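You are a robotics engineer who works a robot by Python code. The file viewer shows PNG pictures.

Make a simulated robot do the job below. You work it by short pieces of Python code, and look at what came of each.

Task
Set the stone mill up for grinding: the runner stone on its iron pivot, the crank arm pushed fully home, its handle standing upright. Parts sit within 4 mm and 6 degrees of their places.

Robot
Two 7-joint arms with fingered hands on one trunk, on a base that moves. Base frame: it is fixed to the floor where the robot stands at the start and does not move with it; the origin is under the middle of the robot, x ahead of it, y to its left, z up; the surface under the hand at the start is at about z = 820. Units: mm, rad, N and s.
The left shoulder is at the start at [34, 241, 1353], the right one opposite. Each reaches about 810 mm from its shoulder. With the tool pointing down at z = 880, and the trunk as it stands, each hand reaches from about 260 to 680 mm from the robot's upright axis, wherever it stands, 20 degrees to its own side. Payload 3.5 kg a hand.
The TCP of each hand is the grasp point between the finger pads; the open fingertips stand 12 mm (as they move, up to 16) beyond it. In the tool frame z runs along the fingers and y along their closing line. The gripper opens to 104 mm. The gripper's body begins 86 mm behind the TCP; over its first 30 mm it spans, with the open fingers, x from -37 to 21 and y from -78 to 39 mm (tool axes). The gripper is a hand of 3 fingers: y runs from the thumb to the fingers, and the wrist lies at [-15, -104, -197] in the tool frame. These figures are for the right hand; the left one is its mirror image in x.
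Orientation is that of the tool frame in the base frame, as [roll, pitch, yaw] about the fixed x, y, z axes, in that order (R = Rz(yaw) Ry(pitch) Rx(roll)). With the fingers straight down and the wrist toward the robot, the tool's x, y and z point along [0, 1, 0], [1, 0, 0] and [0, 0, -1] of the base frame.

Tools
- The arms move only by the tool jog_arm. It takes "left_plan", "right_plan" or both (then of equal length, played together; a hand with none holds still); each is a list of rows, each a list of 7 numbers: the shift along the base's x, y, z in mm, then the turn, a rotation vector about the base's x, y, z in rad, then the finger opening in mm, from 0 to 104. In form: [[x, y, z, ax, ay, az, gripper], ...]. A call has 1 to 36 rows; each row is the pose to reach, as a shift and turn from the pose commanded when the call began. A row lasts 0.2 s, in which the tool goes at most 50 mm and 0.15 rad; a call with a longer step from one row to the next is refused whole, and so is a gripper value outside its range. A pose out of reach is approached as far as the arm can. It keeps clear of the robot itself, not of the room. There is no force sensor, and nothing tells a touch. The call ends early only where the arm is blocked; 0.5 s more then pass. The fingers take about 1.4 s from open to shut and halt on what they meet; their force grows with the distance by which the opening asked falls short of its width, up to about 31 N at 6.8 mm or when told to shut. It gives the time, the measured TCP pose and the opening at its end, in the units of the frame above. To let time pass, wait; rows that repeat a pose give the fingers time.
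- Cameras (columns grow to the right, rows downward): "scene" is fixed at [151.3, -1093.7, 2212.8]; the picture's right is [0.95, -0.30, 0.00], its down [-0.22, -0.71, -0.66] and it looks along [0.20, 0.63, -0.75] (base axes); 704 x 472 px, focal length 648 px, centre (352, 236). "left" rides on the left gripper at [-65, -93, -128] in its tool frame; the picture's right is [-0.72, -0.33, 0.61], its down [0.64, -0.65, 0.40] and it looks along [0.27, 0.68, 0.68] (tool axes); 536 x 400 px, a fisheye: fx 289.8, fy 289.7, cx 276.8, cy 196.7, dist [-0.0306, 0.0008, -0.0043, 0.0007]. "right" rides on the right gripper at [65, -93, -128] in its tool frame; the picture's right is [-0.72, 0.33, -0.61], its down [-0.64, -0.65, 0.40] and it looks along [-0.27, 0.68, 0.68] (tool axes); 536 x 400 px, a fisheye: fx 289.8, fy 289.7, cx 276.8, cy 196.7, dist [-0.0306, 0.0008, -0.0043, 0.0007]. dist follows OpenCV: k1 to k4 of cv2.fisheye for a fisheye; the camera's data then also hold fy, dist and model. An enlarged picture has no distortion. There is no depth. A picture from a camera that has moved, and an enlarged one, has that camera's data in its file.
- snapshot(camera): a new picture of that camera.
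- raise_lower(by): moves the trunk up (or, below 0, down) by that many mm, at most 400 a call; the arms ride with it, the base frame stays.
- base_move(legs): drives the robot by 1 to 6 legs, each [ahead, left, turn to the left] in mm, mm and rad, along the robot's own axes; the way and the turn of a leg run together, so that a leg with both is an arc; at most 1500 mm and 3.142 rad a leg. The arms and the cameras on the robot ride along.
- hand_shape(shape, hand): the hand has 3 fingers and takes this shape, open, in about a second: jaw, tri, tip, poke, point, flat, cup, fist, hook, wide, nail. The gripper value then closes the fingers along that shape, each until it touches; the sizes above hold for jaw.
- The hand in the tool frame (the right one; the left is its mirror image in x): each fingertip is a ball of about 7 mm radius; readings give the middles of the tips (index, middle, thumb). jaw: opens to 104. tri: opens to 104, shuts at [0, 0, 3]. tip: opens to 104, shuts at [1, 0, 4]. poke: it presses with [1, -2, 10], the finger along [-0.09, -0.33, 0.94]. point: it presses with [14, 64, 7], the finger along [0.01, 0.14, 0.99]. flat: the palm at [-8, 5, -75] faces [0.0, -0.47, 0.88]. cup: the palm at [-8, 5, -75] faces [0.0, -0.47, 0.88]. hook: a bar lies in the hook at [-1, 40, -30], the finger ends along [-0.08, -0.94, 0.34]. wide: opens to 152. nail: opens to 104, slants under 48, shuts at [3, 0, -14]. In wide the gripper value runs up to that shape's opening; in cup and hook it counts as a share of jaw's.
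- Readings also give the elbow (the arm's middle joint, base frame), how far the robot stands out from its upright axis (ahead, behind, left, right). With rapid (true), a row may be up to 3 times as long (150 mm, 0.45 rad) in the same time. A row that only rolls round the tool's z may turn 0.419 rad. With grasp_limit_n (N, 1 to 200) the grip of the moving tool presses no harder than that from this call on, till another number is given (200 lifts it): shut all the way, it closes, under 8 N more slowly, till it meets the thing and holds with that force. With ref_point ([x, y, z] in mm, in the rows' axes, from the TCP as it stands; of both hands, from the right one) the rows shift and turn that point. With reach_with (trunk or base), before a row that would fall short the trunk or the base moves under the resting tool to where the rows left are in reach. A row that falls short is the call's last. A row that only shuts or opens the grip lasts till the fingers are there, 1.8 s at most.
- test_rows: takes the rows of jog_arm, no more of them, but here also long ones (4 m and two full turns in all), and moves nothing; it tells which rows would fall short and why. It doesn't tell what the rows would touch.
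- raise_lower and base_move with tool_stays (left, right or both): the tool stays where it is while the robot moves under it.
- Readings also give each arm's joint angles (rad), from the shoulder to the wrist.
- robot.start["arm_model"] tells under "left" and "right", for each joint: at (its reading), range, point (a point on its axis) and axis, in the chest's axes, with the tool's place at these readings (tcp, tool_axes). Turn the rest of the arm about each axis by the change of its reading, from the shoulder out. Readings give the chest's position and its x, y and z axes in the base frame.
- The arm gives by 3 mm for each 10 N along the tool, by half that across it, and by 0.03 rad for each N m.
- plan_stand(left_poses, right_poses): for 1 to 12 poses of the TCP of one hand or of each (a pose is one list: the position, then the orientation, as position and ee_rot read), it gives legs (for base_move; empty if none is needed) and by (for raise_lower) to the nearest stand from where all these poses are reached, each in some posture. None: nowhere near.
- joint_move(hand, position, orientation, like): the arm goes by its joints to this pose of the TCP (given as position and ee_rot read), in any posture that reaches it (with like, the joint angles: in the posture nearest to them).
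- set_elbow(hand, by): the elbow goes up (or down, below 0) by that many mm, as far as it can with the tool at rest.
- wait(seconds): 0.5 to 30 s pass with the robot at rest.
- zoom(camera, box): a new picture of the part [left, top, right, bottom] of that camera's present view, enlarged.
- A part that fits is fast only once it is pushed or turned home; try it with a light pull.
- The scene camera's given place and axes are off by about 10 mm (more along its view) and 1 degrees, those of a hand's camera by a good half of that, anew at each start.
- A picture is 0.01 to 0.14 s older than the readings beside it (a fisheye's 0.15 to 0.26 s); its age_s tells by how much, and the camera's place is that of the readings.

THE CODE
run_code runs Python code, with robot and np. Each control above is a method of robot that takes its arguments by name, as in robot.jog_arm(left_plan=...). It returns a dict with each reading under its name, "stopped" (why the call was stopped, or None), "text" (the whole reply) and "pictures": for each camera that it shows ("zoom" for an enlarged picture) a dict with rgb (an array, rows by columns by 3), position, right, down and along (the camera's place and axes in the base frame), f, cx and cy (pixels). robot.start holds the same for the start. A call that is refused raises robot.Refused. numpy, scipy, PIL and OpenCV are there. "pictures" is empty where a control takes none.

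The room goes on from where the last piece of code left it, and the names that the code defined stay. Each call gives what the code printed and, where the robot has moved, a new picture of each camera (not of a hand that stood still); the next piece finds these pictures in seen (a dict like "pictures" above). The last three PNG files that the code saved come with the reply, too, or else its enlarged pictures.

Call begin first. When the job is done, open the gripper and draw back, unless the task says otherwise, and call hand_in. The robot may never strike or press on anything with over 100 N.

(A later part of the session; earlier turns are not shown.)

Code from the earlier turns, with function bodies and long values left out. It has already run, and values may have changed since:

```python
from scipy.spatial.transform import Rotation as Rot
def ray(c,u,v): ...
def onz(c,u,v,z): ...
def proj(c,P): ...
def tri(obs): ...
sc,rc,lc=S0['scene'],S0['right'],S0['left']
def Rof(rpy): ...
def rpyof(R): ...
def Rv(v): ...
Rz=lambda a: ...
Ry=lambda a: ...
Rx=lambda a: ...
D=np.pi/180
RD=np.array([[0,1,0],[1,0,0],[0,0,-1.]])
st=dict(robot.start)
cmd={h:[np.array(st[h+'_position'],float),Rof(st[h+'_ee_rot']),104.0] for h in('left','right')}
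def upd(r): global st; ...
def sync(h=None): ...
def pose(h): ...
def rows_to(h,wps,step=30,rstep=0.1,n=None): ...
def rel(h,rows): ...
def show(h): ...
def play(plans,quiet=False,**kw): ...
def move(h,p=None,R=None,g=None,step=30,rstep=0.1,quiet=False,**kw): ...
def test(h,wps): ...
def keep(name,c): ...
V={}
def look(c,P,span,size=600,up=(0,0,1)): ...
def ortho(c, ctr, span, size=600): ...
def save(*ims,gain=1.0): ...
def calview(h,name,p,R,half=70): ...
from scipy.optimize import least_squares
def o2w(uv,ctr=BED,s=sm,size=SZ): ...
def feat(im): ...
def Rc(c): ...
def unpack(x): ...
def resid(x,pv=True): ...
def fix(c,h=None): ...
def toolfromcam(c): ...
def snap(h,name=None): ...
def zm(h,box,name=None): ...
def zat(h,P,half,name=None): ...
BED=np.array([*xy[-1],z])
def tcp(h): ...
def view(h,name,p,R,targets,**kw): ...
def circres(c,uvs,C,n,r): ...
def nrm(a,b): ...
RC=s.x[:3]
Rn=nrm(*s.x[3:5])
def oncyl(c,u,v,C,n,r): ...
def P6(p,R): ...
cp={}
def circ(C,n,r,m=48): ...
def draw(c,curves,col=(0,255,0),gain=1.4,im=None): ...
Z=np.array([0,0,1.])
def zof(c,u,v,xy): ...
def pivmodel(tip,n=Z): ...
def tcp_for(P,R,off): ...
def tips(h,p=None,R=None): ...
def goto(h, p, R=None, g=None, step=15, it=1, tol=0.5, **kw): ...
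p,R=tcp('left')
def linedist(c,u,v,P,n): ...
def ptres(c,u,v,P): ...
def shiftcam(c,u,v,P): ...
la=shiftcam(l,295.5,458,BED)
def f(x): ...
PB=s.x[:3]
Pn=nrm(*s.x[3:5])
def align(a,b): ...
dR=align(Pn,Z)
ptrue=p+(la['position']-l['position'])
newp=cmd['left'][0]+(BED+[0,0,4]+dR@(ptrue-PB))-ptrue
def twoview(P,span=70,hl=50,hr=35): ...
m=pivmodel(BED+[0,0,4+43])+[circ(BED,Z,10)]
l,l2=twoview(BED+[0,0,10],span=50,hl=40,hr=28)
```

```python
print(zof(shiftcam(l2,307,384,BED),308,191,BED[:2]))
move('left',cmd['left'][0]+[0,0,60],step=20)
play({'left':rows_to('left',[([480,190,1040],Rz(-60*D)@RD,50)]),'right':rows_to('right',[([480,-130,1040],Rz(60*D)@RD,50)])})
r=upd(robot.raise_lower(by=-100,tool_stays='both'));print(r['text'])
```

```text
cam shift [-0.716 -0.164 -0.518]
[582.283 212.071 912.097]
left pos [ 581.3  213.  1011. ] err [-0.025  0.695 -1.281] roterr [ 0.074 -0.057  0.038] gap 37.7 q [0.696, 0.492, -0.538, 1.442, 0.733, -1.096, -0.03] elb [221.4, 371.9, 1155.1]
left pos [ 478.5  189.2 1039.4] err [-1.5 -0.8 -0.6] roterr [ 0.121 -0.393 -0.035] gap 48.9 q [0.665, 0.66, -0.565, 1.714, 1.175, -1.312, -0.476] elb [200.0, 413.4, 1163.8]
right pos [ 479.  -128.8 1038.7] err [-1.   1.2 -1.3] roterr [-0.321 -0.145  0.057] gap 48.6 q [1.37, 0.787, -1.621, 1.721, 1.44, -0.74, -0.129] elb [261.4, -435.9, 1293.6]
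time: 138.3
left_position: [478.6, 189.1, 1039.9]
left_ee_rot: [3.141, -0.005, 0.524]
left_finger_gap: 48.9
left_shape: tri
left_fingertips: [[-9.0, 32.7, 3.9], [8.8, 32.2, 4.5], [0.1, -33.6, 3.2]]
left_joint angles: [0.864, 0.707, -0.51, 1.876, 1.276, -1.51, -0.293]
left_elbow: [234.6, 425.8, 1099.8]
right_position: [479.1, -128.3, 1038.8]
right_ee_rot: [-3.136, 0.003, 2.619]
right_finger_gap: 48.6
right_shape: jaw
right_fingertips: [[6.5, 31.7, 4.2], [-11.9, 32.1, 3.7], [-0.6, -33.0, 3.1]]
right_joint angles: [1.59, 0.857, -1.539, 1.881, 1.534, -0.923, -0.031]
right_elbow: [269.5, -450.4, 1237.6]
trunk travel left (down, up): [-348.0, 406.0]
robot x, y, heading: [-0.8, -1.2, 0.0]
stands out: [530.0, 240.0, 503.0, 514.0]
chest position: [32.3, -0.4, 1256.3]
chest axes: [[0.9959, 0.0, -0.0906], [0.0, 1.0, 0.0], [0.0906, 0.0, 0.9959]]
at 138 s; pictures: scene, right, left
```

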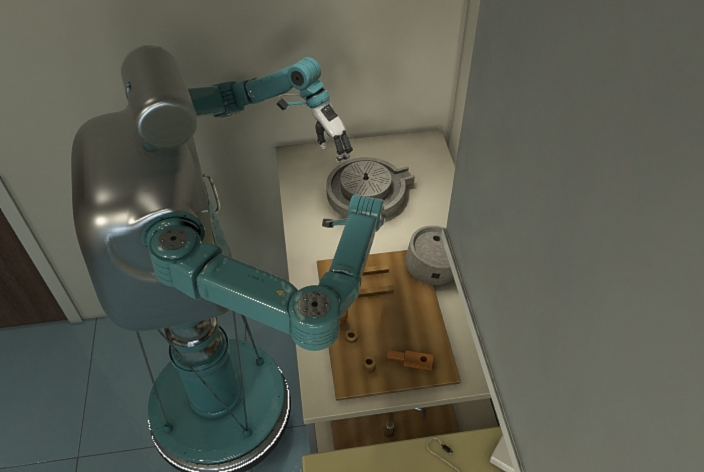

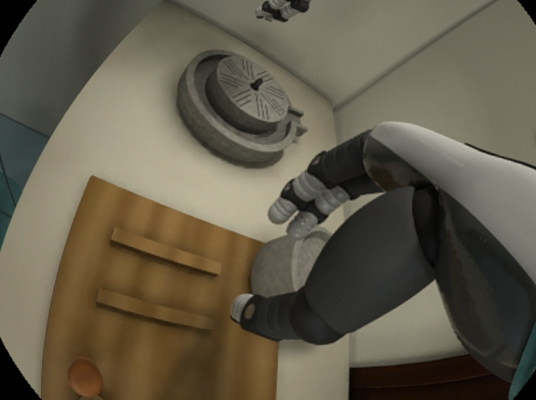

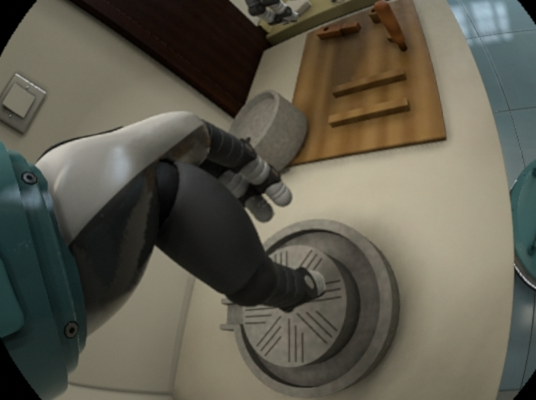

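```python
AM=robot.start['arm_model']
def fk(h,q,cp,cR):
    m=AM[h];R=np.eye(3);t=np.zeros(3);pts=[];axs=[]
    for i in range(7):
        p=np.array(m['point'][i]);a=np.array(m['axis'][i]);a=a/np.linalg.norm(a)
        pts.append(R@p+t);axs.append(R@a)
        Ri=Rv(a*(q[i]-m['at'][i]));t=R@(p-Ri@p)+t;R=R@Ri
    P=R@np.array(m['tcp'])+t;Rt=R@np.array(m['tool_axes']).T
    return cp+cR@P,cR@Rt,cp+np.array(pts)@cR.T,np.array(axs)@cR.T
def chest(): return np.array(st['chest position']),np.array(st['chest axes']).T
for h in('left','right'):
    P,R,pts,_=fk(h,st[h+'_joint angles'],*chest());print(P,st[h+'_position'],pts[3],st[h+'_elbow'])
def ik(h,p,R,cp,cR,q0,w=0.02):
    lo,hi=np.array(AM[h]['range']).T;q0=np.clip(q0,lo+.03,hi-.03)
    def f(q):
        P,Rt,_,_=fk(h,q,cp,cR);return np.r_[P-p,200*Rot.from_matrix(Rt@R.T).as_rotvec(),w*10*(q-q0)]
    s=least_squares(f,q0,bounds=(lo+.02,hi-.02),max_nfev=60)
    return s.x,np.linalg.norm(s.fun[:6]),fk(h,s.x,cp,cR)[2]
L=seen['left'];L['hand']='left';L=fix(L);Rr=seen['right'];Rr['hand']='right';Rr=fix(Rr)
for uv in[(449,0),(490,100),(508,200),(512,300),(505,390)]: print(onz(L,*uv,822))
for uv in[(130,0),(60,75),(0,172)]: print(onz(Rr,*uv,822))
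save(zm('left',[400,150,536,330]),gain=1.4)
```

```text
[ 478.85   189.458 1039.665] [478.6, 189.1, 1039.9] [ 236.72   425.352 1101.406] [234.6, 425.8, 1099.8]
[ 479.498 -130.55  1038.591] [479.1, -128.3, 1038.8] [ 270.853 -450.136 1239.771] [269.5, -450.4, 1237.6]
[ 229.652 -354.575  822.   ]
[282.134 -44.893 822.   ]
[311.305 110.918 822.   ]
[327.447 228.723 822.   ]
[333.441 332.896 822.   ]
[298.902 441.485 822.   ]
[267.477 154.447 822.   ]
[246.05  -22.467 822.   ]
at 138 s; pictures: o027.png
```

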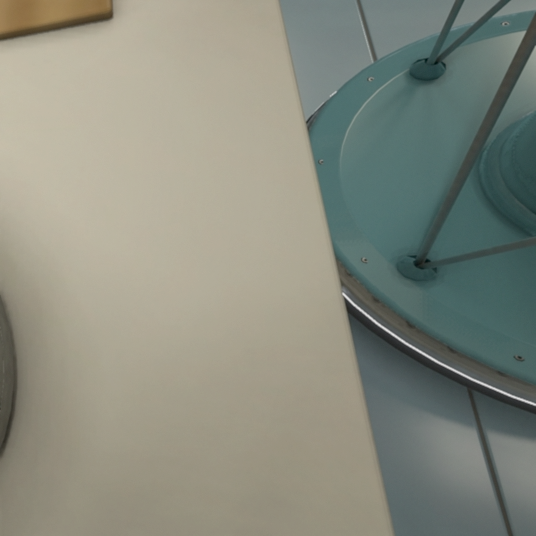

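```python
r=upd(robot.raise_lower(by=-100,tool_stays='both'));print(r['stopped'],st['chest position'],st['chest axes'],st['left_elbow'],st['right_elbow'],st['left_joint angles'],st['right_joint angles'])
c=zm('scene',[130,200,400,470])
r=upd(robot.raise_lower(by=-80,tool_stays='both'));print(r['stopped'],st['chest position'],st['chest axes'],st['left_elbow'],st['right_elbow'],st['left_joint angles'],st['right_joint angles'])
c=zm('scene',[130,200,400,470])
print(st['left_position'],st['right_position'],st['trunk travel left (down, up)'])
```

```text
None [62.2, -0.5, 1155.7] [[0.9852, 0.0, -0.1713], [0.0, 1.0, 0.0], [0.1713, 0.0, 0.9852]] [294.1, 425.9, 1040.1] [290.1, -456.3, 1176.3] [1.155, 0.702, -0.438, 1.963, 1.422, -1.73, -0.105] [1.841, 0.888, -1.401, 1.97, 1.686, -1.131, 0.058]
None [91.7, 0.9, 1074.0] [[0.9665, 0.0, -0.2568], [0.0, 1.0, 0.0], [0.2568, 0.0, 0.9665]] [350.9, 415.8, 1004.5] [319.0, -453.9, 1126.0] [1.461, 0.66, -0.389, 1.962, 1.56, -1.902, 0.058] [2.065, 0.873, -1.271, 1.97, 1.827, -1.306, 0.131]
[479.3, 189.3, 1040.9] [478.5, -130.7, 1039.9] [-168.0, 586.0]
at 142 s; pictures: scene, 308_zoom.png, 310_zoom.png
```

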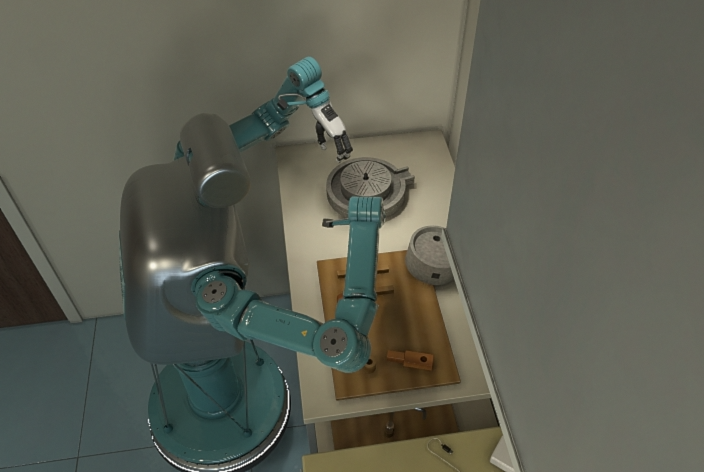

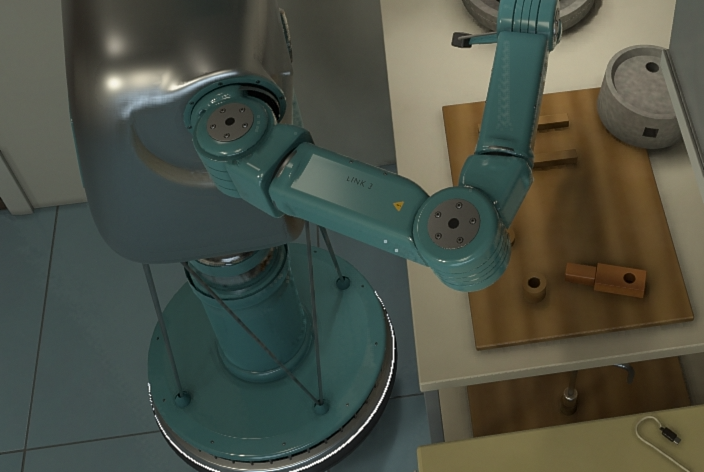

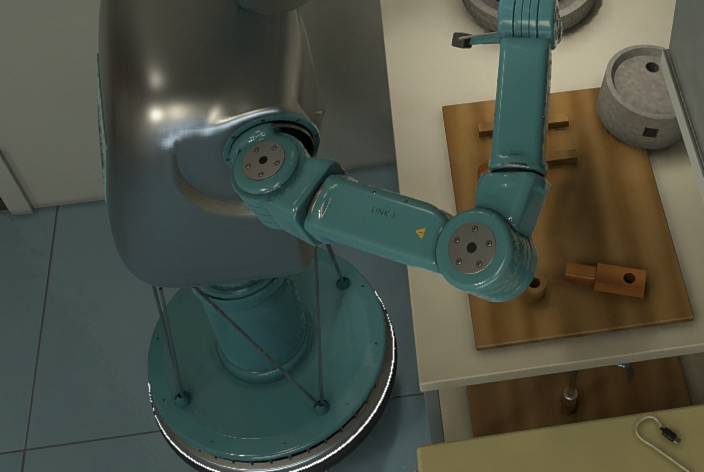

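```python
def grips(C,n,yaw,r=69,dz=0,tiltL=0,tiltR=0):
    Rs=align(Z,n)@Rz(yaw*D);u=Rs[:,1]
    return {'left':(C+r*u+dz*n,Rs@Rz(-90*D)@RD@Rx(tiltL*D)),'right':(C-r*u+dz*n,Rs@Rz(90*D)@RD@Rx(tiltR*D))}
cp0,cR0=chest()
def evalstand(bx,by,bh,poses,cp0=cp0,cR0=cR0):
    cp=np.array([bx,by,0])+Rz(bh*D)@cp0;cR=Rz(bh*D)@cR0;out=[]
    for g in poses:
        for h in('left','right'):
            q,e,pts=ik(h,*g[h],cp,cR,np.array(st[h+'_joint angles']))
            out.append(f"{h[0]} e{e:.0f} q4 {q[3]:.2f} q2 {q[1]:.2f} q6 {q[5]:.2f} q7 {q[6]:.2f}")
    print((bx,by,bh),' | '.join(out))
for yaw in(0,-10,-20):
  print('yaw',yaw)
  for stn in[(0,0,0),(35,0,0),(35,0,-10),(40,50,-10),(30,-40,-10)]:
    evalstand(*stn,[grips(RC,Rn,yaw),grips(np.array([582,212,1000.]),Z,yaw+25)])
```

```text
yaw 0
(0, 0, 0) l e36 q4 0.20 q2 -0.19 q6 -1.40 q7 -1.15 | r e20 q4 0.20 q2 0.16 q6 -1.64 q7 -1.43 | l e0 q4 1.57 q2 0.73 q6 -1.86 q7 -0.47 | r e43 q4 0.20 q2 -0.38 q6 -1.47 q7 -1.35
(35, 0, 0) l e14 q4 0.20 q2 -0.20 q6 -1.46 q7 -1.13 | r e0 q4 0.47 q2 0.28 q6 -1.66 q7 -1.29 | l e0 q4 1.73 q2 0.78 q6 -1.88 q7 -0.37 | r e23 q4 0.26 q2 -0.38 q6 -1.52 q7 -1.29
(35, 0, -10) l e0 q4 0.78 q2 0.14 q6 -1.65 q7 -0.84 | r e25 q4 0.20 q2 -0.04 q6 -1.60 q7 -1.42 | l e0 q4 1.86 q2 0.95 q6 -1.97 q7 -0.33 | r e59 q4 0.55 q2 -0.38 q6 -1.28 q7 -1.24
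(40, 50, -10) l e0 q4 0.63 q2 0.01 q6 -1.59 q7 -0.85 | r e24 q4 0.20 q2 0.04 q6 -1.66 q7 -1.48 | l e0 q4 1.96 q2 0.92 q6 -1.90 q7 -0.19 | r e38 q4 0.43 q2 -0.38 q6 -1.44 q7 -1.31
(30, -40, -10) l e0 q4 0.84 q2 0.23 q6 -1.70 q7 -0.87 | r e28 q4 0.20 q2 -0.10 q6 -1.54 q7 -1.37 | l e0 q4 1.76 q2 1.02 q6 -1.99 q7 -0.46 | r e79 q4 0.63 q2 -0.38 q6 -1.14 q7 -1.19
yaw -10
(0, 0, 0) l e56 q4 0.20 q2 -0.19 q6 -1.43 q7 -1.31 | r e0 q4 0.26 q2 0.19 q6 -1.61 q7 -1.25 | l e0 q4 1.40 q2 0.68 q6 -1.93 q7 -0.68 | r e23 q4 0.21 q2 -0.38 q6 -1.44 q7 -1.19
(35, 0, 0) l e33 q4 0.20 q2 -0.21 q6 -1.51 q7 -1.29 | r e0 q4 0.90 q2 0.49 q6 -1.48 q7 -0.95 | l e0 q4 1.58 q2 0.73 q6 -1.94 q7 -0.58 | r e3 q4 0.27 q2 -0.38 q6 -1.49 q7 -1.13
(35, 0, -10) l e3 q4 0.20 q2 -0.04 q6 -1.67 q7 -1.29 | r e5 q4 0.20 q2 -0.04 q6 -1.57 q7 -1.27 | l e0 q4 1.73 q2 0.96 q6 -1.99 q7 -0.53 | r e40 q4 0.57 q2 -0.38 q6 -1.24 q7 -1.06
(40, 50, -10) l e10 q4 0.20 q2 -0.12 q6 -1.59 q7 -1.23 | r e4 q4 0.20 q2 0.05 q6 -1.63 q7 -1.33 | l e0 q4 1.83 q2 0.89 q6 -1.94 q7 -0.39 | r e18 q4 0.45 q2 -0.38 q6 -1.41 q7 -1.15
(30, -40, -10) l e0 q4 0.20 q2 0.04 q6 -1.71 q7 -1.34 | r e8 q4 0.20 q2 -0.11 q6 -1.52 q7 -1.22 | l e0 q4 1.62 q2 1.04 q6 -1.99 q7 -0.66 | r e60 q4 0.65 q2 -0.38 q6 -1.11 q7 -1.01
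yaw -20
(0, 0, 0) l e76 q4 0.20 q2 -0.19 q6 -1.45 q7 -1.47 | r e0 q4 0.84 q2 0.45 q6 -1.40 q7 -0.82 | l e0 q4 1.22 q2 0.62 q6 -1.99 q7 -0.90 | r e4 q4 0.24 q2 -0.38 q6 -1.41 q7 -1.01
(35, 0, 0) l e54 q4 0.20 q2 -0.21 q6 -1.54 q7 -1.44 | r e0 q4 1.15 q2 0.60 q6 -1.34 q7 -0.67 | l e0 q4 1.42 q2 0.70 q6 -1.99 q7 -0.78 | r e0 q4 0.77 q2 -0.17 q6 -1.36 q7 -0.69
(35, 0, -10) l e23 q4 0.20 q2 -0.03 q6 -1.69 q7 -1.44 | r e0 q4 0.75 q2 0.21 q6 -1.40 q7 -0.84 | l e0 q4 1.58 q2 0.98 q6 -1.99 q7 -0.73 | r e22 q4 0.61 q2 -0.38 q6 -1.20 q7 -0.87
(40, 50, -10) l e31 q4 0.20 q2 -0.11 q6 -1.60 q7 -1.38 | r e0 q4 0.77 q2 0.30 q6 -1.45 q7 -0.91 | l e0 q4 1.69 q2 0.86 q6 -1.99 q7 -0.58 | r e0 q4 0.51 q2 -0.38 q6 -1.44 q7 -0.89
(30, -40, -10) l e20 q4 0.20 q2 0.03 q6 -1.73 q7 -1.49 | r e0 q4 0.69 q2 0.11 q6 -1.38 q7 -0.81 | l e0 q4 1.47 q2 1.07 q6 -1.99 q7 -0.86 | r e43 q4 0.69 q2 -0.38 q6 -1.07 q7 -0.80
at 142 s; pictures: none, as the robot has not moved
```

```python
g=grips(RC,Rn,0,tiltL=18,tiltR=18)
for h in g: print(h,g[h][0],g[h][1][:,2],g[h][1][:,1], g[h][0]+g[h][1]@[15 if h=='left' else -15,-104,-197])
def chestat(low):
    L=[0,100,200,280];x=np.polyval(np.polyfit(L,[13.3,32.3,62.2,91.7],2),low);z=np.polyval(np.polyfit(L,[1353.4,1256.3,1155.7,1074],2),low);a=np.polyval(np.polyfit(L,[.0398,.0907,.172,.2597],2),low)
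    return np.array([x,0,z]),Ry(a)
def grips(C,n,yaw,r=69,dz=0,tilt=18,lean=0,toe=0):
    Rs=align(Z,n)@Rz(yaw*D);u=Rs[:,1]
    return {'left':(C+r*u+dz*n,Rs@Ry(-lean*D)@Rz((-90+toe)*D)@RD@Rx(-tilt*D)),'right':(C-r*u+dz*n,Rs@Ry(-lean*D)@Rz((90-toe)*D)@RD@Rx(-tilt*D))}
g=grips(RC,Rn,0)
for h in g: print(h,g[h][0],g[h][1][:,2],g[h][1][:,1], g[h][0]+g[h][1]@[15 if h=='left' else -15,-104,-197])
for low in(280,330):
 for yaw in(5,0,-5):
  print('low',low,'yaw',yaw,chestat(low)[0])
  for stn in[(0,0,0),(35,0,0),(35,0,-5),(40,50,-5)]:
    evalstand(*stn,[grips(RC,Rn,yaw),grips(np.array([582,212,1000.]),Z,yaw+15)],*chestat(low))
```

```text
left [681.549 -33.604 903.905] [-0.123  0.332 -0.935] [-0.042 -0.943 -0.329] [ 724.921   -0.846 1120.459]
right [ 681.333 -171.564  900.581] [-0.124 -0.286 -0.95 ] [-0.039  0.958 -0.283] [ 724.586 -214.85  1115.303]
left [681.549 -33.604 903.905] [-0.124 -0.286 -0.95 ] [ 0.039 -0.958  0.283] [ 716.784  122.42  1059.677]
right [ 681.333 -171.564  900.581] [-0.123  0.332 -0.935] [0.042 0.943 0.329] [ 716.067 -335.019 1048.655]
low 280 yaw 5 [  91.876    0.    1073.899]
(0, 0, 0) l e10 q4 0.20 q2 -0.12 q6 -1.34 q7 -1.21 | r e33 q4 0.20 q2 0.25 q6 -1.64 q7 -1.57 | l e0 q4 1.53 q2 0.71 q6 -1.76 q7 -0.65 | r e24 q4 0.20 q2 -0.31 q6 -1.46 q7 -1.35
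(35, 0, 0) l e0 q4 0.72 q2 0.01 q6 -1.41 q7 -0.92 | r e10 q4 0.20 q2 0.25 q6 -1.73 q7 -1.56 | l e0 q4 1.70 q2 0.73 q6 -1.79 q7 -0.56 | r e3 q4 0.20 q2 -0.34 q6 -1.52 q7 -1.32
(35, 0, -5) l e0 q4 0.96 q2 0.14 q6 -1.46 q7 -0.80 | r e23 q4 0.20 q2 0.14 q6 -1.67 q7 -1.55 | l e0 q4 1.76 q2 0.77 q6 -1.87 q7 -0.53 | r e19 q4 0.26 q2 -0.38 q6 -1.40 q7 -1.35
(40, 50, -5) l e0 q4 0.89 q2 0.06 q6 -1.37 q7 -0.77 | r e26 q4 0.20 q2 0.23 q6 -1.73 q7 -1.60 | l e0 q4 1.88 q2 0.73 q6 -1.79 q7 -0.41 | r e3 q4 0.20 q2 -0.35 q6 -1.58 q7 -1.36
low 280 yaw 0 [  91.876    0.    1073.899]
(0, 0, 0) l e23 q4 0.20 q2 -0.11 q6 -1.35 q7 -1.28 | r e20 q4 0.20 q2 0.25 q6 -1.62 q7 -1.51 | l e0 q4 1.42 q2 0.69 q6 -1.81 q7 -0.75 | r e11 q4 0.20 q2 -0.31 q6 -1.44 q7 -1.29
(35, 0, 0) l e0 q4 0.24 q2 -0.14 q6 -1.49 q7 -1.24 | r e0 q4 0.45 q2 0.36 q6 -1.65 q7 -1.38 | l e0 q4 1.60 q2 0.72 q6 -1.83 q7 -0.66 | r e0 q4 0.65 q2 -0.15 q6 -1.36 q7 -1.04
(35, 0, -5) l e0 q4 0.75 q2 0.09 q6 -1.52 q7 -0.97 | r e10 q4 0.20 q2 0.15 q6 -1.65 q7 -1.50 | l e0 q4 1.66 q2 0.78 q6 -1.89 q7 -0.62 | r e6 q4 0.27 q2 -0.38 q6 -1.38 q7 -1.28
(40, 50, -5) l e0 q4 0.66 q2 -0.00 q6 -1.42 q7 -0.97 | r e13 q4 0.20 q2 0.23 q6 -1.71 q7 -1.54 | l e0 q4 1.79 q2 0.73 q6 -1.81 q7 -0.50 | r e0 q4 0.66 q2 -0.16 q6 -1.42 q7 -1.09
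low 280 yaw -5 [  91.876    0.    1073.899]
(0, 0, 0) l e36 q4 0.20 q2 -0.10 q6 -1.37 q7 -1.35 | r e7 q4 0.20 q2 0.25 q6 -1.61 q7 -1.45 | l e0 q4 1.30 q2 0.66 q6 -1.87 q7 -0.85 | r e0 q4 0.40 q2 -0.24 q6 -1.37 q7 -1.12
(35, 0, 0) l e13 q4 0.20 q2 -0.11 q6 -1.45 q7 -1.33 | r e0 q4 0.78 q2 0.50 q6 -1.49 q7 -1.19 | l e0 q4 1.49 q2 0.69 q6 -1.88 q7 -0.75 | r e0 q4 0.89 q2 -0.05 q6 -1.24 q7 -0.86
(35, 0, -5) l e0 q4 0.38 q2 -0.01 q6 -1.57 q7 -1.22 | r e0 q4 0.45 q2 0.25 q6 -1.57 q7 -1.32 | l e0 q4 1.57 q2 0.77 q6 -1.93 q7 -0.71 | r e0 q4 0.60 q2 -0.26 q6 -1.31 q7 -1.01
(40, 50, -5) l e3 q4 0.20 q2 -0.11 q6 -1.44 q7 -1.27 | r e0 q4 0.21 q2 0.24 q6 -1.70 q7 -1.48 | l e0 q4 1.70 q2 0.72 q6 -1.85 q7 -0.59 | r e0 q4 0.90 q2 -0.05 q6 -1.30 q7 -0.92
low 330 yaw 5 [ 113.802    0.    1021.73 ]
(0, 0, 0) l e0 q4 0.45 q2 -0.08 q6 -1.48 q7 -0.99 | r e19 q4 0.20 q2 0.24 q6 -1.76 q7 -1.47 | l e0 q4 1.56 q2 0.73 q6 -1.83 q7 -0.52 | r e18 q4 0.20 q2 -0.32 q6 -1.52 q7 -1.27
(35, 0, 0) l e0 q4 0.93 q2 0.08 q6 -1.44 q7 -0.73 | r e0 q4 0.49 q2 0.37 q6 -1.75 q7 -1.33 | l e0 q4 1.72 q2 0.76 q6 -1.84 q7 -0.43 | r e0 q4 0.43 q2 -0.26 q6 -1.52 q7 -1.12
(35, 0, -5) l e0 q4 1.12 q2 0.19 q6 -1.52 q7 -0.64 | r e9 q4 0.20 q2 0.14 q6 -1.78 q7 -1.46 | l e0 q4 1.77 q2 0.80 q6 -1.94 q7 -0.39 | r e13 q4 0.28 q2 -0.38 q6 -1.45 q7 -1.26
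(40, 50, -5) l e0 q4 1.06 q2 0.16 q6 -1.35 q7 -0.60 | r e12 q4 0.20 q2 0.22 q6 -1.84 q7 -1.51 | l e0 q4 1.89 q2 0.78 q6 -1.84 q7 -0.27 | r e0 q4 0.44 q2 -0.26 q6 -1.58 q7 -1.16
low 330 yaw 0 [ 113.802    0.    1021.73 ]
(0, 0, 0) l e10 q4 0.20 q2 -0.12 q6 -1.46 q7 -1.20 | r e6 q4 0.20 q2 0.25 q6 -1.74 q7 -1.42 | l e0 q4 1.46 q2 0.71 q6 -1.87 q7 -0.62 | r e5 q4 0.20 q2 -0.32 q6 -1.50 q7 -1.20
(35, 0, 0) l e0 q4 0.72 q2 0.01 q6 -1.51 q7 -0.90 | r e0 q4 0.79 q2 0.50 q6 -1.61 q7 -1.15 | l e0 q4 1.62 q2 0.76 q6 -1.87 q7 -0.52 | r e0 q4 0.77 q2 -0.11 q6 -1.38 q7 -0.91
(35, 0, -5) l e0 q4 0.96 q2 0.14 q6 -1.58 q7 -0.78 | r e0 q4 0.48 q2 0.26 q6 -1.68 q7 -1.27 | l e0 q4 1.68 q2 0.80 q6 -1.96 q7 -0.48 | r e0 q4 0.29 q2 -0.38 q6 -1.43 q7 -1.19
(40, 50, -5) l e0 q4 0.89 q2 0.07 q6 -1.46 q7 -0.76 | r e0 q4 0.33 q2 0.28 q6 -1.79 q7 -1.39 | l e0 q4 1.81 q2 0.76 q6 -1.87 q7 -0.36 | r e0 q4 0.77 q2 -0.12 q6 -1.43 q7 -0.95
low 330 yaw -5 [ 113.802    0.    1021.73 ]
(0, 0, 0) l e23 q4 0.20 q2 -0.11 q6 -1.48 q7 -1.26 | r e0 q4 0.57 q2 0.41 q6 -1.60 q7 -1.19 | l e0 q4 1.35 q2 0.70 q6 -1.90 q7 -0.72 | r e0 q4 0.60 q2 -0.16 q6 -1.37 q7 -0.94
(35, 0, 0) l e0 q4 0.22 q2 -0.15 q6 -1.60 q7 -1.22 | r e0 q4 0.99 q2 0.60 q6 -1.49 q7 -1.02 | l e0 q4 1.52 q2 0.78 q6 -1.87 q7 -0.63 | r e0 q4 0.97 q2 -0.03 q6 -1.27 q7 -0.74
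(35, 0, -5) l e0 q4 0.76 q2 0.09 q6 -1.62 q7 -0.95 | r e0 q4 0.79 q2 0.40 q6 -1.53 q7 -1.09 | l e0 q4 1.59 q2 0.80 q6 -1.99 q7 -0.57 | r e0 q4 0.71 q2 -0.23 q6 -1.32 q7 -0.87
(40, 50, -5) l e0 q4 0.66 q2 -0.00 q6 -1.52 q7 -0.95 | r e0 q4 0.73 q2 0.46 q6 -1.62 q7 -1.16 | l e0 q4 1.72 q2 0.80 q6 -1.84 q7 -0.47 | r e0 q4 0.97 q2 -0.03 q6 -1.32 q7 -0.79
at 142 s; pictures: none, as the robot has not moved
```

```python
for uv in[(10,117),(100,73),(188,41),(260,85),(335,140)]: print(onz(V['r10'],*uv,822))
for uv in[(121,10),(230,65),(328,135)]: print(onz(V['r4'],*uv,822))
sc_=snap('scene')
# register scene camera with known points
P3=np.array([BED,cp['hole'] if isinstance(cp,dict) else [535.8,-383.3,851.8],[692.7,-68.5,891.1],[352.2,6.2,865]])
save(zm('scene',[60,60,460,330]),gain=1.3)
print(onz(sc,85,319,0),onz(sc,280,294,0),onz(sc,277,145,822),onz(sc,442,131,822),onz(sc,366,178,891.5))
```

```text
[490.278 488.908 822.   ]
[670.102 448.768 822.   ]
[910.331 413.643 822.   ]
[884.557 205.965 822.   ]
[853.675  15.56  822.   ]
[377.572 509.182 822.   ]
[644.085 468.863 822.   ]
[919.674 397.085 822.   ]
[-438.99   678.397    0.   ] [353.005 562.487   0.   ] [407.908 541.787 822.   ] [952.163 445.865 822.   ] [612.755 234.767 891.5  ]
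at 142 s; pictures: o028.png
```

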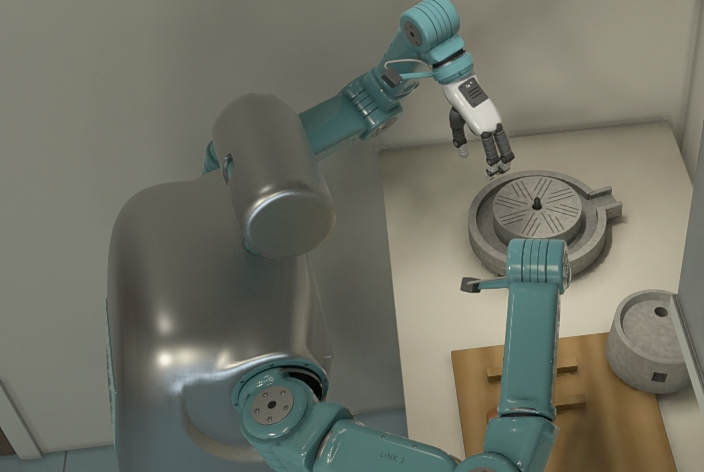

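```python
def grips(C,n,yaw,r=69,dz=0,tilt=(14,16),lean=0,toe=6):
    Rs=align(Z,n)@Rz(yaw*D);u=Rs[:,1]
    return {'left':(C+r*u+dz*n,Rs@Ry(-lean*D)@Rz((-90+toe)*D)@RD@Rx(-tilt[0]*D)),'right':(C-r*u+dz*n,Rs@Ry(-lean*D)@Rz((90-toe)*D)@RD@Rx(-tilt[1]*D))}
def wall(P): return (585-0.177*P[0]-P[1])*0.985
def simpath(bx,by,bh,low,poses):
    cp0,cR0=chestat(low)
    cp_=np.array([bx,by,0])+Rz(bh*D)@cp0;cR=Rz(bh*D)@cR0
    q={h:np.array(st[h+'_joint angles']) for h in('left','right')}
    print('stand',bx,by,bh,low)
    for g in poses:
        o=''
        for h in q:
            q[h],e,pts=ik(h,*g[h],cp_,cR,q[h]);o+=f"{h[0]} e{e:.0f} q{np.round(q[h],2)} elb{np.round(pts[3])} "
            if h=='left': o+=f"wall {wall(pts[3]):.0f},{wall(pts[5]):.0f} | "
        print(o)
for stn in [(28,0,0,320)]:
  for y1 in(15,22):
    simpath(*stn,[grips(RC,Rn,0),grips(RC+[-10,0,40],Z,0),grips(np.array([630,0,1010.]),Z,5),grips(np.array([600,120,1010.]),Z,10),grips(np.array([582,212,1010.]),Z,y1),grips(np.array([582,212,965.]),Z,y1)])
```

```text
stand 28 0 0 320
l e0 q[ 1.71 -0.   -0.73  0.72  1.52 -1.47 -0.82] elb[457. 221. 994.] wall 279,343 | r e0 q[ 1.74  0.53 -1.07  0.84  2.09 -1.51 -1.07] elb[ 429. -370. 1002.] 
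l e0 q[ 1.67  0.08 -0.72  1.01  1.49 -1.43 -0.7 ] elb[456. 247. 985.] wall 254,345 | r e0 q[ 1.78  0.63 -1.04  1.08  2.06 -1.44 -0.99] elb[ 415. -398. 1013.] 
l e0 q[ 1.66  0.37 -0.6   1.41  1.58 -1.59 -0.44] elb[441. 335. 986.] wall 169,255 | r e0 q[ 1.9   0.47 -1.06  1.19  2.06 -1.4  -0.77] elb[ 436. -356. 1046.] 
l e0 q[ 1.53  0.67 -0.44  1.62  1.71 -1.68 -0.42] elb[395. 418. 967.] wall 95,148 | r e0 q[ 1.96  0.22 -1.15  1.12  2.05 -1.28 -0.71] elb[ 455. -281. 1060.] 
l e0 q[ 1.43  0.88 -0.29  1.64  1.81 -1.73 -0.47] elb[347. 467. 964.] wall 55,68 | r e0 q[ 2.02 -0.08 -1.19  0.81  2.08 -1.28 -0.82] elb[ 451. -190. 1077.] 
l e0 q[ 1.27  0.91 -0.25  1.71  1.8  -1.65 -0.54] elb[328. 474. 939.] wall 52,68 | r e0 q[ 1.92 -0.04 -1.22  0.91  2.04 -1.21 -0.82] elb[ 456. -202. 1049.] 
stand 28 0 0 320
l e0 q[ 1.71 -0.   -0.73  0.72  1.52 -1.47 -0.82] elb[457. 221. 994.] wall 279,343 | r e0 q[ 1.74  0.53 -1.07  0.84  2.09 -1.51 -1.07] elb[ 429. -370. 1002.] 
l e0 q[ 1.67  0.08 -0.72  1.01  1.49 -1.43 -0.7 ] elb[456. 247. 985.] wall 254,345 | r e0 q[ 1.78  0.63 -1.04  1.08  2.06 -1.44 -0.99] elb[ 415. -398. 1013.] 
l e0 q[ 1.66  0.37 -0.6   1.41  1.58 -1.59 -0.44] elb[441. 335. 986.] wall 169,255 | r e0 q[ 1.9   0.47 -1.06  1.19  2.06 -1.4  -0.77] elb[ 436. -356. 1046.] 
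l e0 q[ 1.53  0.67 -0.44  1.62  1.71 -1.68 -0.42] elb[395. 418. 967.] wall 95,148 | r e0 q[ 1.96  0.22 -1.15  1.12  2.05 -1.28 -0.71] elb[ 455. -281. 1060.] 
l e0 q[ 1.38  0.93 -0.26  1.77  1.77 -1.67 -0.33] elb[333. 478. 960.] wall 48,81 | r e0 q[ 2.09 -0.32 -1.11  0.27  2.11 -1.52 -1.15] elb[ 426. -122. 1098.] 
l e0 q[ 1.2   0.96 -0.21  1.83  1.75 -1.58 -0.39] elb[312. 484. 935.] wall 45,81 | r e0 q[ 1.95 -0.19 -1.15  0.57  2.07 -1.4  -1.07] elb[ 446. -157. 1058.]
at 142 s; pictures: none, as the robot has not moved
```

```python
def ik3(h,p,R,cp,cR,q0,q3):
    lo,hi=np.array(AM[h]['range']).T;q0=np.clip(q0,lo+.03,hi-.03)
    def f(q):
        P,Rt,_,_=fk(h,q,cp,cR);return np.r_[P-p,200*Rot.from_matrix(Rt@R.T).as_rotvec(),100*(q[2]-q3)]
    s=least_squares(f,q0,bounds=(lo+.02,hi-.02),max_nfev=80)
    return s.x,np.linalg.norm(s.fun[:6]),fk(h,s.x,cp,cR)[2]
cp0,cR0=chestat(320);cp0=cp0+[28,0,0]
for nm,g in [('pick',grips(RC,Rn,0)),('hi',grips(np.array([582,212,1005.]),Z,15)),('place',grips(np.array([582,212,965.]),Z,15))]:
    q=np.array(st['left_joint angles'])
    for q3 in(0.3,0,-0.4,-0.8,-1.2,-1.6,-2.0,-2.4):
        q,e,pts=ik3('left',*g['left'],cp0,cR0,q,q3);print(nm,f'{e:.0f}',np.round(q,2),np.round(pts[3]),round(wall(pts[3])),round(wall(pts[5])))
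```

```text
pick 0 [ 1.63 -0.35  0.3   0.72  0.47 -1.79 -1.02] [440. 145. 981.] 356 343
pick 0 [ 1.61 -0.24 -0.    0.72  0.78 -1.72 -0.93] [446. 167. 976.] 334 343
pick 0 [ 1.64 -0.1  -0.4   0.72  1.19 -1.59 -0.84] [453. 198. 981.] 302 343
pick 0 [ 1.72  0.02 -0.8   0.72  1.58 -1.44 -0.81] [457. 224. 998.] 275 343
pick 0 [ 1.84  0.09 -1.2   0.72  1.98 -1.29 -0.85] [ 459.  241. 1024.] 259 343
pick 0 [ 1.98  0.11 -1.6   0.72  2.39 -1.17 -0.94] [ 458.  246. 1054.] 254 343
pick 0 [ 2.11  0.08 -2.    0.72  2.83 -1.1  -1.08] [ 454.  240. 1083.] 261 343
pick 16 [ 2.18  0.1  -2.09  0.84  2.84 -1.   -1.03] [ 449.  245. 1102.] 256 354
hi 14 [ 1.3   0.6   0.1   1.71  1.56 -1.99 -0.44] [378. 414. 914.] 103 63
hi 0 [ 1.36  0.64 -0.    1.65  1.59 -1.99 -0.44] [381. 420. 931.] 96 68
hi 0 [ 1.46  0.96 -0.4   1.65  1.88 -1.64 -0.5 ] [334. 481. 975.] 45 68
hi 0 [ 1.68  1.12 -0.8   1.65  2.07 -1.44 -0.59] [ 306.  504. 1016.] 27 68
hi 0 [ 1.97  1.2  -1.2   1.65  2.21 -1.32 -0.67] [ 289.  512. 1048.] 22 68
hi 0 [ 2.28  1.22 -1.6   1.65  2.33 -1.23 -0.75] [ 278.  514. 1076.] 22 68
hi 0 [ 2.59  1.19 -2.    1.65  2.47 -1.15 -0.85] [ 267.  511. 1105.] 26 68
hi 0 [ 2.87  1.11 -2.4   1.65  2.67 -1.06 -0.99] [ 258.  502. 1141.] 37 68
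place 10 [ 1.18  0.57  0.14  1.75  1.52 -1.99 -0.51] [367. 407. 886.] 111 64
place 0 [ 1.22  0.68  0.    1.71  1.6  -1.9  -0.5 ] [360. 429. 905.] 91 68
place 0 [ 1.32  1.01 -0.4   1.71  1.89 -1.55 -0.57] [315. 490. 958.] 39 68
place 0 [ 1.56  1.17 -0.8   1.71  2.07 -1.35 -0.65] [ 292.  510. 1003.] 23 68
place 0 [ 1.86  1.24 -1.2   1.71  2.2  -1.24 -0.72] [ 280.  517. 1034.] 18 68
place 0 [ 2.18  1.26 -1.6   1.71  2.31 -1.15 -0.8 ] [ 271.  519. 1061.] 18 68
place 0 [ 2.5   1.23 -2.    1.71  2.44 -1.07 -0.89] [ 264.  517. 1089.] 21 68
place 0 [ 2.79  1.15 -2.4   1.71  2.62 -0.99 -1.02] [ 258.  509. 1124.] 30 68
at 142 s; pictures: none, as the robot has not moved
```

```python
def rep(bx,by,bh,low,yaw,zz=965,tilt=(14,16),toe=6):
    cp0,cR0=chestat(low);cp_=np.array([bx,by,0])+Rz(bh*D)@cp0;cR=Rz(bh*D)@cR0
    g=grips(np.array([582,212,zz]),Z,yaw,tilt=tilt,toe=toe);o=f'{(bx,by,bh,low,yaw,zz)} '
    for q3 in(-0.1,-0.5):
        q,e,pts=ik3('left',*g['left'],cp_,cR,np.array(st['left_joint angles']),q3);o+=f'L e{e:.0f} q4 {q[3]:.2f} q6 {q[5]:.2f} ez {pts[3][2]:.0f} wall {wall(pts[3]):.0f} {wall(pts[5]):.0f} | '
    q,e,pts=ik('right',*g['right'],cp_,cR,np.array(st['right_joint angles']));o+=f'R e{e:.0f} q2 {q[1]:.2f} q4 {q[3]:.2f}'
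    print(o)
for low in(150,200,250):
    for yaw in(5,12): rep(28,0,0,low,yaw)
for low in(100,200,280):
    for yaw in(15,25,35): rep(28,0,15,low,yaw)
for low in(200,320):
    for yaw in(25,35): rep(10,-60,20,low,yaw)
```

```text
(28, 0, 0, 150, 5, 965) L e0 q4 1.21 q6 -1.77 ez 1040 wall 141 55 | L e0 q4 1.21 q6 -1.53 ez 1074 wall 99 55 | R e0 q2 -0.08 q4 0.74
(28, 0, 0, 150, 12, 965) L e0 q4 1.38 q6 -1.66 ez 1026 wall 131 63 | L e0 q4 1.38 q6 -1.39 ez 1070 wall 84 63 | R e3 q2 -0.32 q4 0.20
(28, 0, 0, 200, 5, 965) L e0 q4 1.33 q6 -1.83 ez 1001 wall 126 55 | L e0 q4 1.33 q6 -1.56 ez 1041 wall 81 55 | R e0 q2 0.01 q4 0.95
(28, 0, 0, 200, 12, 965) L e0 q4 1.49 q6 -1.71 ez 990 wall 114 63 | L e0 q4 1.49 q6 -1.42 ez 1040 wall 67 63 | R e0 q2 -0.14 q4 0.64
(28, 0, 0, 250, 5, 965) L e0 q4 1.43 q6 -1.88 ez 966 wall 110 55 | L e0 q4 1.43 q6 -1.59 ez 1010 wall 66 55 | R e0 q2 0.05 q4 1.09
(28, 0, 0, 250, 12, 965) L e0 q4 1.58 q6 -1.76 ez 958 wall 97 63 | L e0 q4 1.58 q6 -1.46 ez 1010 wall 53 63 | R e0 q2 -0.06 q4 0.85
(28, 0, 15, 100, 15, 965) L e0 q4 0.85 q6 -1.63 ez 1100 wall 191 68 | L e0 q4 0.85 q6 -1.46 ez 1114 wall 158 68 | R e0 q2 0.22 q4 0.80
(28, 0, 15, 100, 25, 965) L e0 q4 1.17 q6 -1.57 ez 1059 wall 197 87 | L e0 q4 1.17 q6 -1.33 ez 1083 wall 146 87 | R e8 q2 -0.05 q4 0.20
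(28, 0, 15, 100, 35, 965) L e0 q4 1.41 q6 -1.50 ez 1032 wall 208 112 | L e0 q4 1.41 q6 -1.21 ez 1063 wall 141 112 | R e33 q2 -0.05 q4 0.20
(28, 0, 15, 200, 15, 965) L e0 q4 1.21 q6 -1.82 ez 1003 wall 169 68 | L e0 q4 1.21 q6 -1.57 ez 1027 wall 118 68 | R e0 q2 0.39 q4 1.18
(28, 0, 15, 200, 25, 965) L e0 q4 1.45 q6 -1.76 ez 974 wall 171 87 | L e0 q4 1.45 q6 -1.44 ez 1008 wall 106 87 | R e0 q2 0.23 q4 0.84
(28, 0, 15, 200, 35, 965) L e0 q4 1.66 q6 -1.71 ez 951 wall 178 112 | L e0 q4 1.66 q6 -1.35 ez 994 wall 100 112 | R e6 q2 -0.06 q4 0.20
(28, 0, 15, 280, 15, 965) L e0 q4 1.38 q6 -1.94 ez 943 wall 145 68 | L e0 q4 1.38 q6 -1.64 ez 973 wall 87 68 | R e0 q2 0.45 q4 1.36
(28, 0, 15, 280, 25, 965) L e0 q4 1.60 q6 -1.89 ez 920 wall 144 87 | L e0 q4 1.60 q6 -1.53 ez 960 wall 75 87 | R e0 q2 0.32 q4 1.09
(28, 0, 15, 280, 35, 965) L e0 q4 1.79 q6 -1.86 ez 902 wall 148 112 | L e0 q4 1.79 q6 -1.46 ez 951 wall 68 112 | R e0 q2 0.14 q4 0.70
(10, -60, 20, 200, 25, 965) L e0 q4 1.05 q6 -1.73 ez 1023 wall 216 87 | L e0 q4 1.05 q6 -1.51 ez 1042 wall 175 87 | R e0 q2 0.11 q4 0.56
(10, -60, 20, 200, 35, 965) L e0 q4 1.32 q6 -1.68 ez 989 wall 222 112 | L e0 q4 1.32 q6 -1.41 ez 1017 wall 167 112 | R e20 q2 -0.04 q4 0.20
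(10, -60, 20, 320, 25, 965) L e0 q4 1.31 q6 -1.93 ez 934 wall 178 87 | L e0 q4 1.31 q6 -1.65 ez 960 wall 128 87 | R e0 q2 0.29 q4 1.01
(10, -60, 20, 320, 35, 965) L e0 q4 1.53 q6 -1.90 ez 910 wall 179 112 | L e0 q4 1.53 q6 -1.56 ez 944 wall 118 112 | R e0 q2 0.08 q4 0.54
at 142 s; pictures: none, as the robot has not moved
```

```python
r=upd(robot.base_move(legs=[[28,0,0]]));print(r['text'])
sync()
```

```text
time: 143.7
left_position: [505.9, 189.4, 1039.3]
left_ee_rot: [3.141, -0.001, 0.523]
left_finger_gap: 48.9
left_shape: tri
left_fingertips: [[-9.0, 32.7, 3.9], [8.8, 32.2, 4.5], [0.1, -33.6, 3.2]]
left_joint angles: [1.459, 0.66, -0.389, 1.962, 1.562, -1.902, 0.059]
left_elbow: [378.7, 415.7, 1004.5]
right_position: [506.7, -129.1, 1038.4]
right_ee_rot: [-3.135, 0.005, 2.622]
right_finger_gap: 48.6
right_shape: jaw
right_fingertips: [[6.5, 31.7, 4.2], [-11.9, 32.1, 3.7], [-0.6, -33.0, 3.1]]
right_joint angles: [2.065, 0.873, -1.272, 1.97, 1.827, -1.306, 0.131]
right_elbow: [347.3, -452.6, 1129.2]
trunk travel left (down, up): [-168.0, 586.0]
robot x, y, heading: [24.1, 0.3, -0.001]
stands out: [529.0, 240.0, 493.0, 523.0]
chest position: [119.8, 0.3, 1074.0]
chest axes: [[0.9665, 0.0, -0.2565], [0.0, 1.0, 0.0], [0.2565, 0.0, 0.9665]]
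at 144 s; pictures: scene, right, left
```

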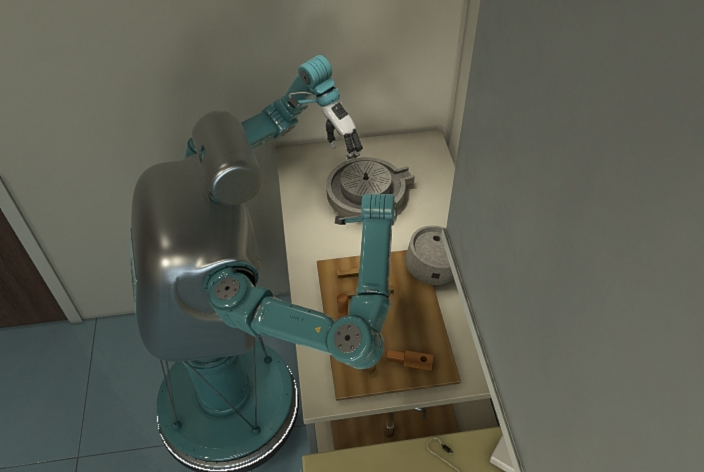

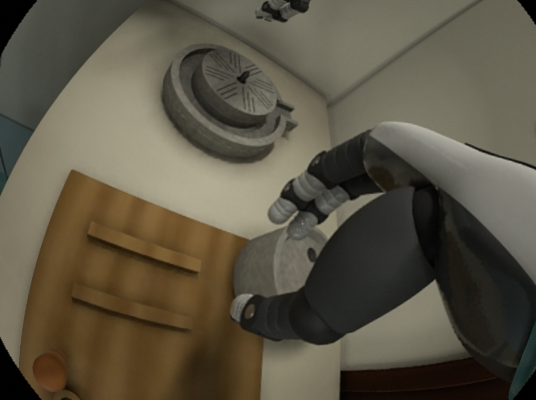

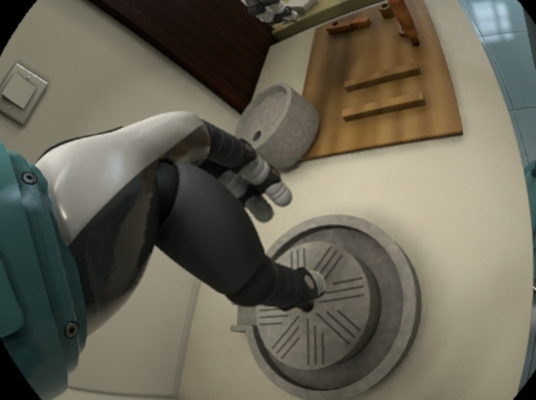

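```python
upd(robot.hand_shape(shape='tri',hand='right'));cmd['right'][2]=104
def sync(h=None):
    for k in ([h] if h else ['left','right']):
        p,R=tcp(k);p2,R2=pose(k)
        cmd[k][0]=(p+p2)/2;cmd[k][1]=Rot.from_matrix([R,R2]).mean().as_matrix()
sync()
g=grips(RC+[-50,0,90],Z,0,r=90)
for h in g: test(h,[g[h]])
def both(g,gap=None,step=25,rstep=0.1,quiet=False,**kw):
    n=max(len(rows_to(h,[(g[h][0],g[h][1],gap)],step,rstep)) for h in g)
    return play({h:rows_to(h,[(g[h][0],g[h][1],gap)],n=n) for h in g},quiet=quiet,**kw)
r=both(g,44)
r=upd(robot.raise_lower(by=-40,tool_stays='both'));print(r['stopped'],st['chest position'],st['left_elbow'],st['right_elbow'])
sync();show('left');show('right')
```

```text
every row is in reach
left fingertips at the last pose, as now bent (base frame): [[625.0, -45.0, 994.0], [643.0, -43.0, 994.0], [628.0, 19.0, 980.0]]
every row is in reach
right fingertips at the last pose, as now bent (base frame): [[628.0, -135.0, 1006.0], [646.0, -136.0, 1005.0], [626.0, -250.0, 975.0]]
left pos [631.2 -11.8 991.2] err [-0.241  0.784 -1.043] roterr [-0.071 -0.007 -0.041] gap 42.4 q [1.557, 0.168, -0.682, 1.216, 1.482, -1.48, -0.602] elb [436.7, 273.5, 1008.5]
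right pos [ 630.7 -192.3  991.2] err [-0.741  0.284 -1.043] roterr [-0.146  0.073 -0.05 ] gap 44.5 q [1.747, 0.752, -1.108, 1.216, 2.142, -1.41, -0.969] elb [379.6, -427.3, 1063.2]
None [136.4, 0.1, 1034.4] [453.0, 273.2, 988.0] [390.5, -436.8, 1042.1]
left pos [630.9 -13.4 992.1] err [ 0.139  0.119 -0.145] roterr [ 0.012  0.014 -0.052] gap 42.4 q [1.67, 0.173, -0.663, 1.267, 1.504, -1.527, -0.506] elb [453.0, 273.2, 988.0]
right pos [ 631.8 -193.7  993.9] err [ 0.372 -1.518  0.744] roterr [ 0.013 -0.048 -0.066] gap 44.5 q [1.878, 0.778, -1.108, 1.265, 2.173, -1.442, -0.885] elb [390.5, -436.8, 1042.1]
at 149 s; pictures: scene, right, left
```

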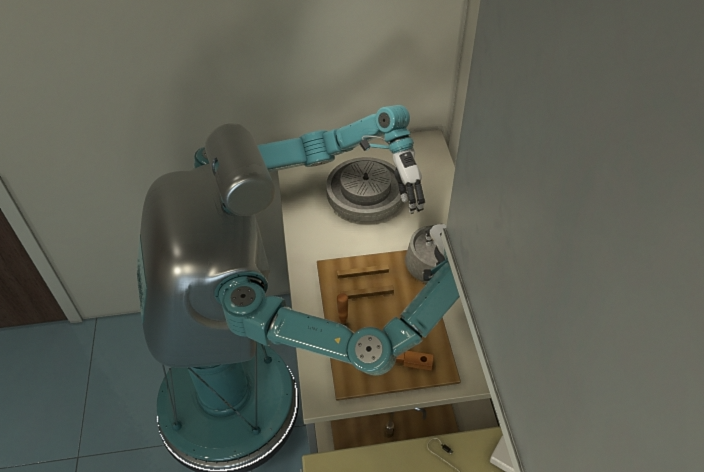

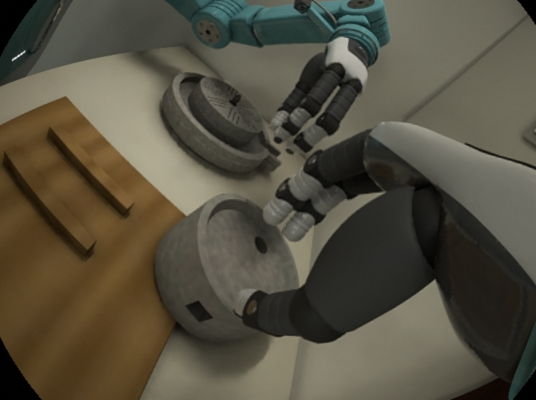

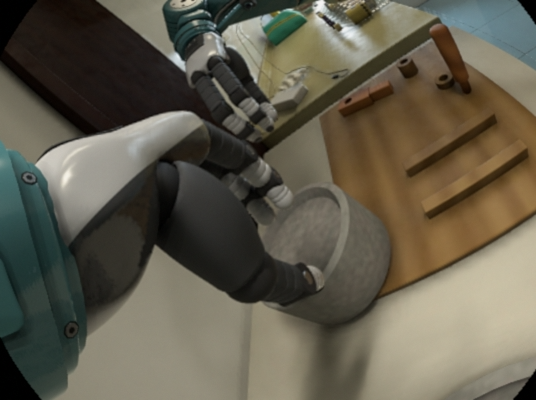

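```python
def runmodel(C,n): return [circ(C,n,74.9),circ(C,n,67),circ(C-n*10.9,n,60.5),circ(C-n*73.8,n,74.9)]
P=RC-Rn*25
cl=zat('left',P,90);cr=zat('right',P,90)
l=look(cl,P,200,700);l2=look(cr,P,200,700)
save(l,l2,gain=1.4)
save(draw(l,runmodel(RC,Rn)),draw(l2,runmodel(RC,Rn)))
```

```text
at 149 s; pictures: o029.png, o030.png
```

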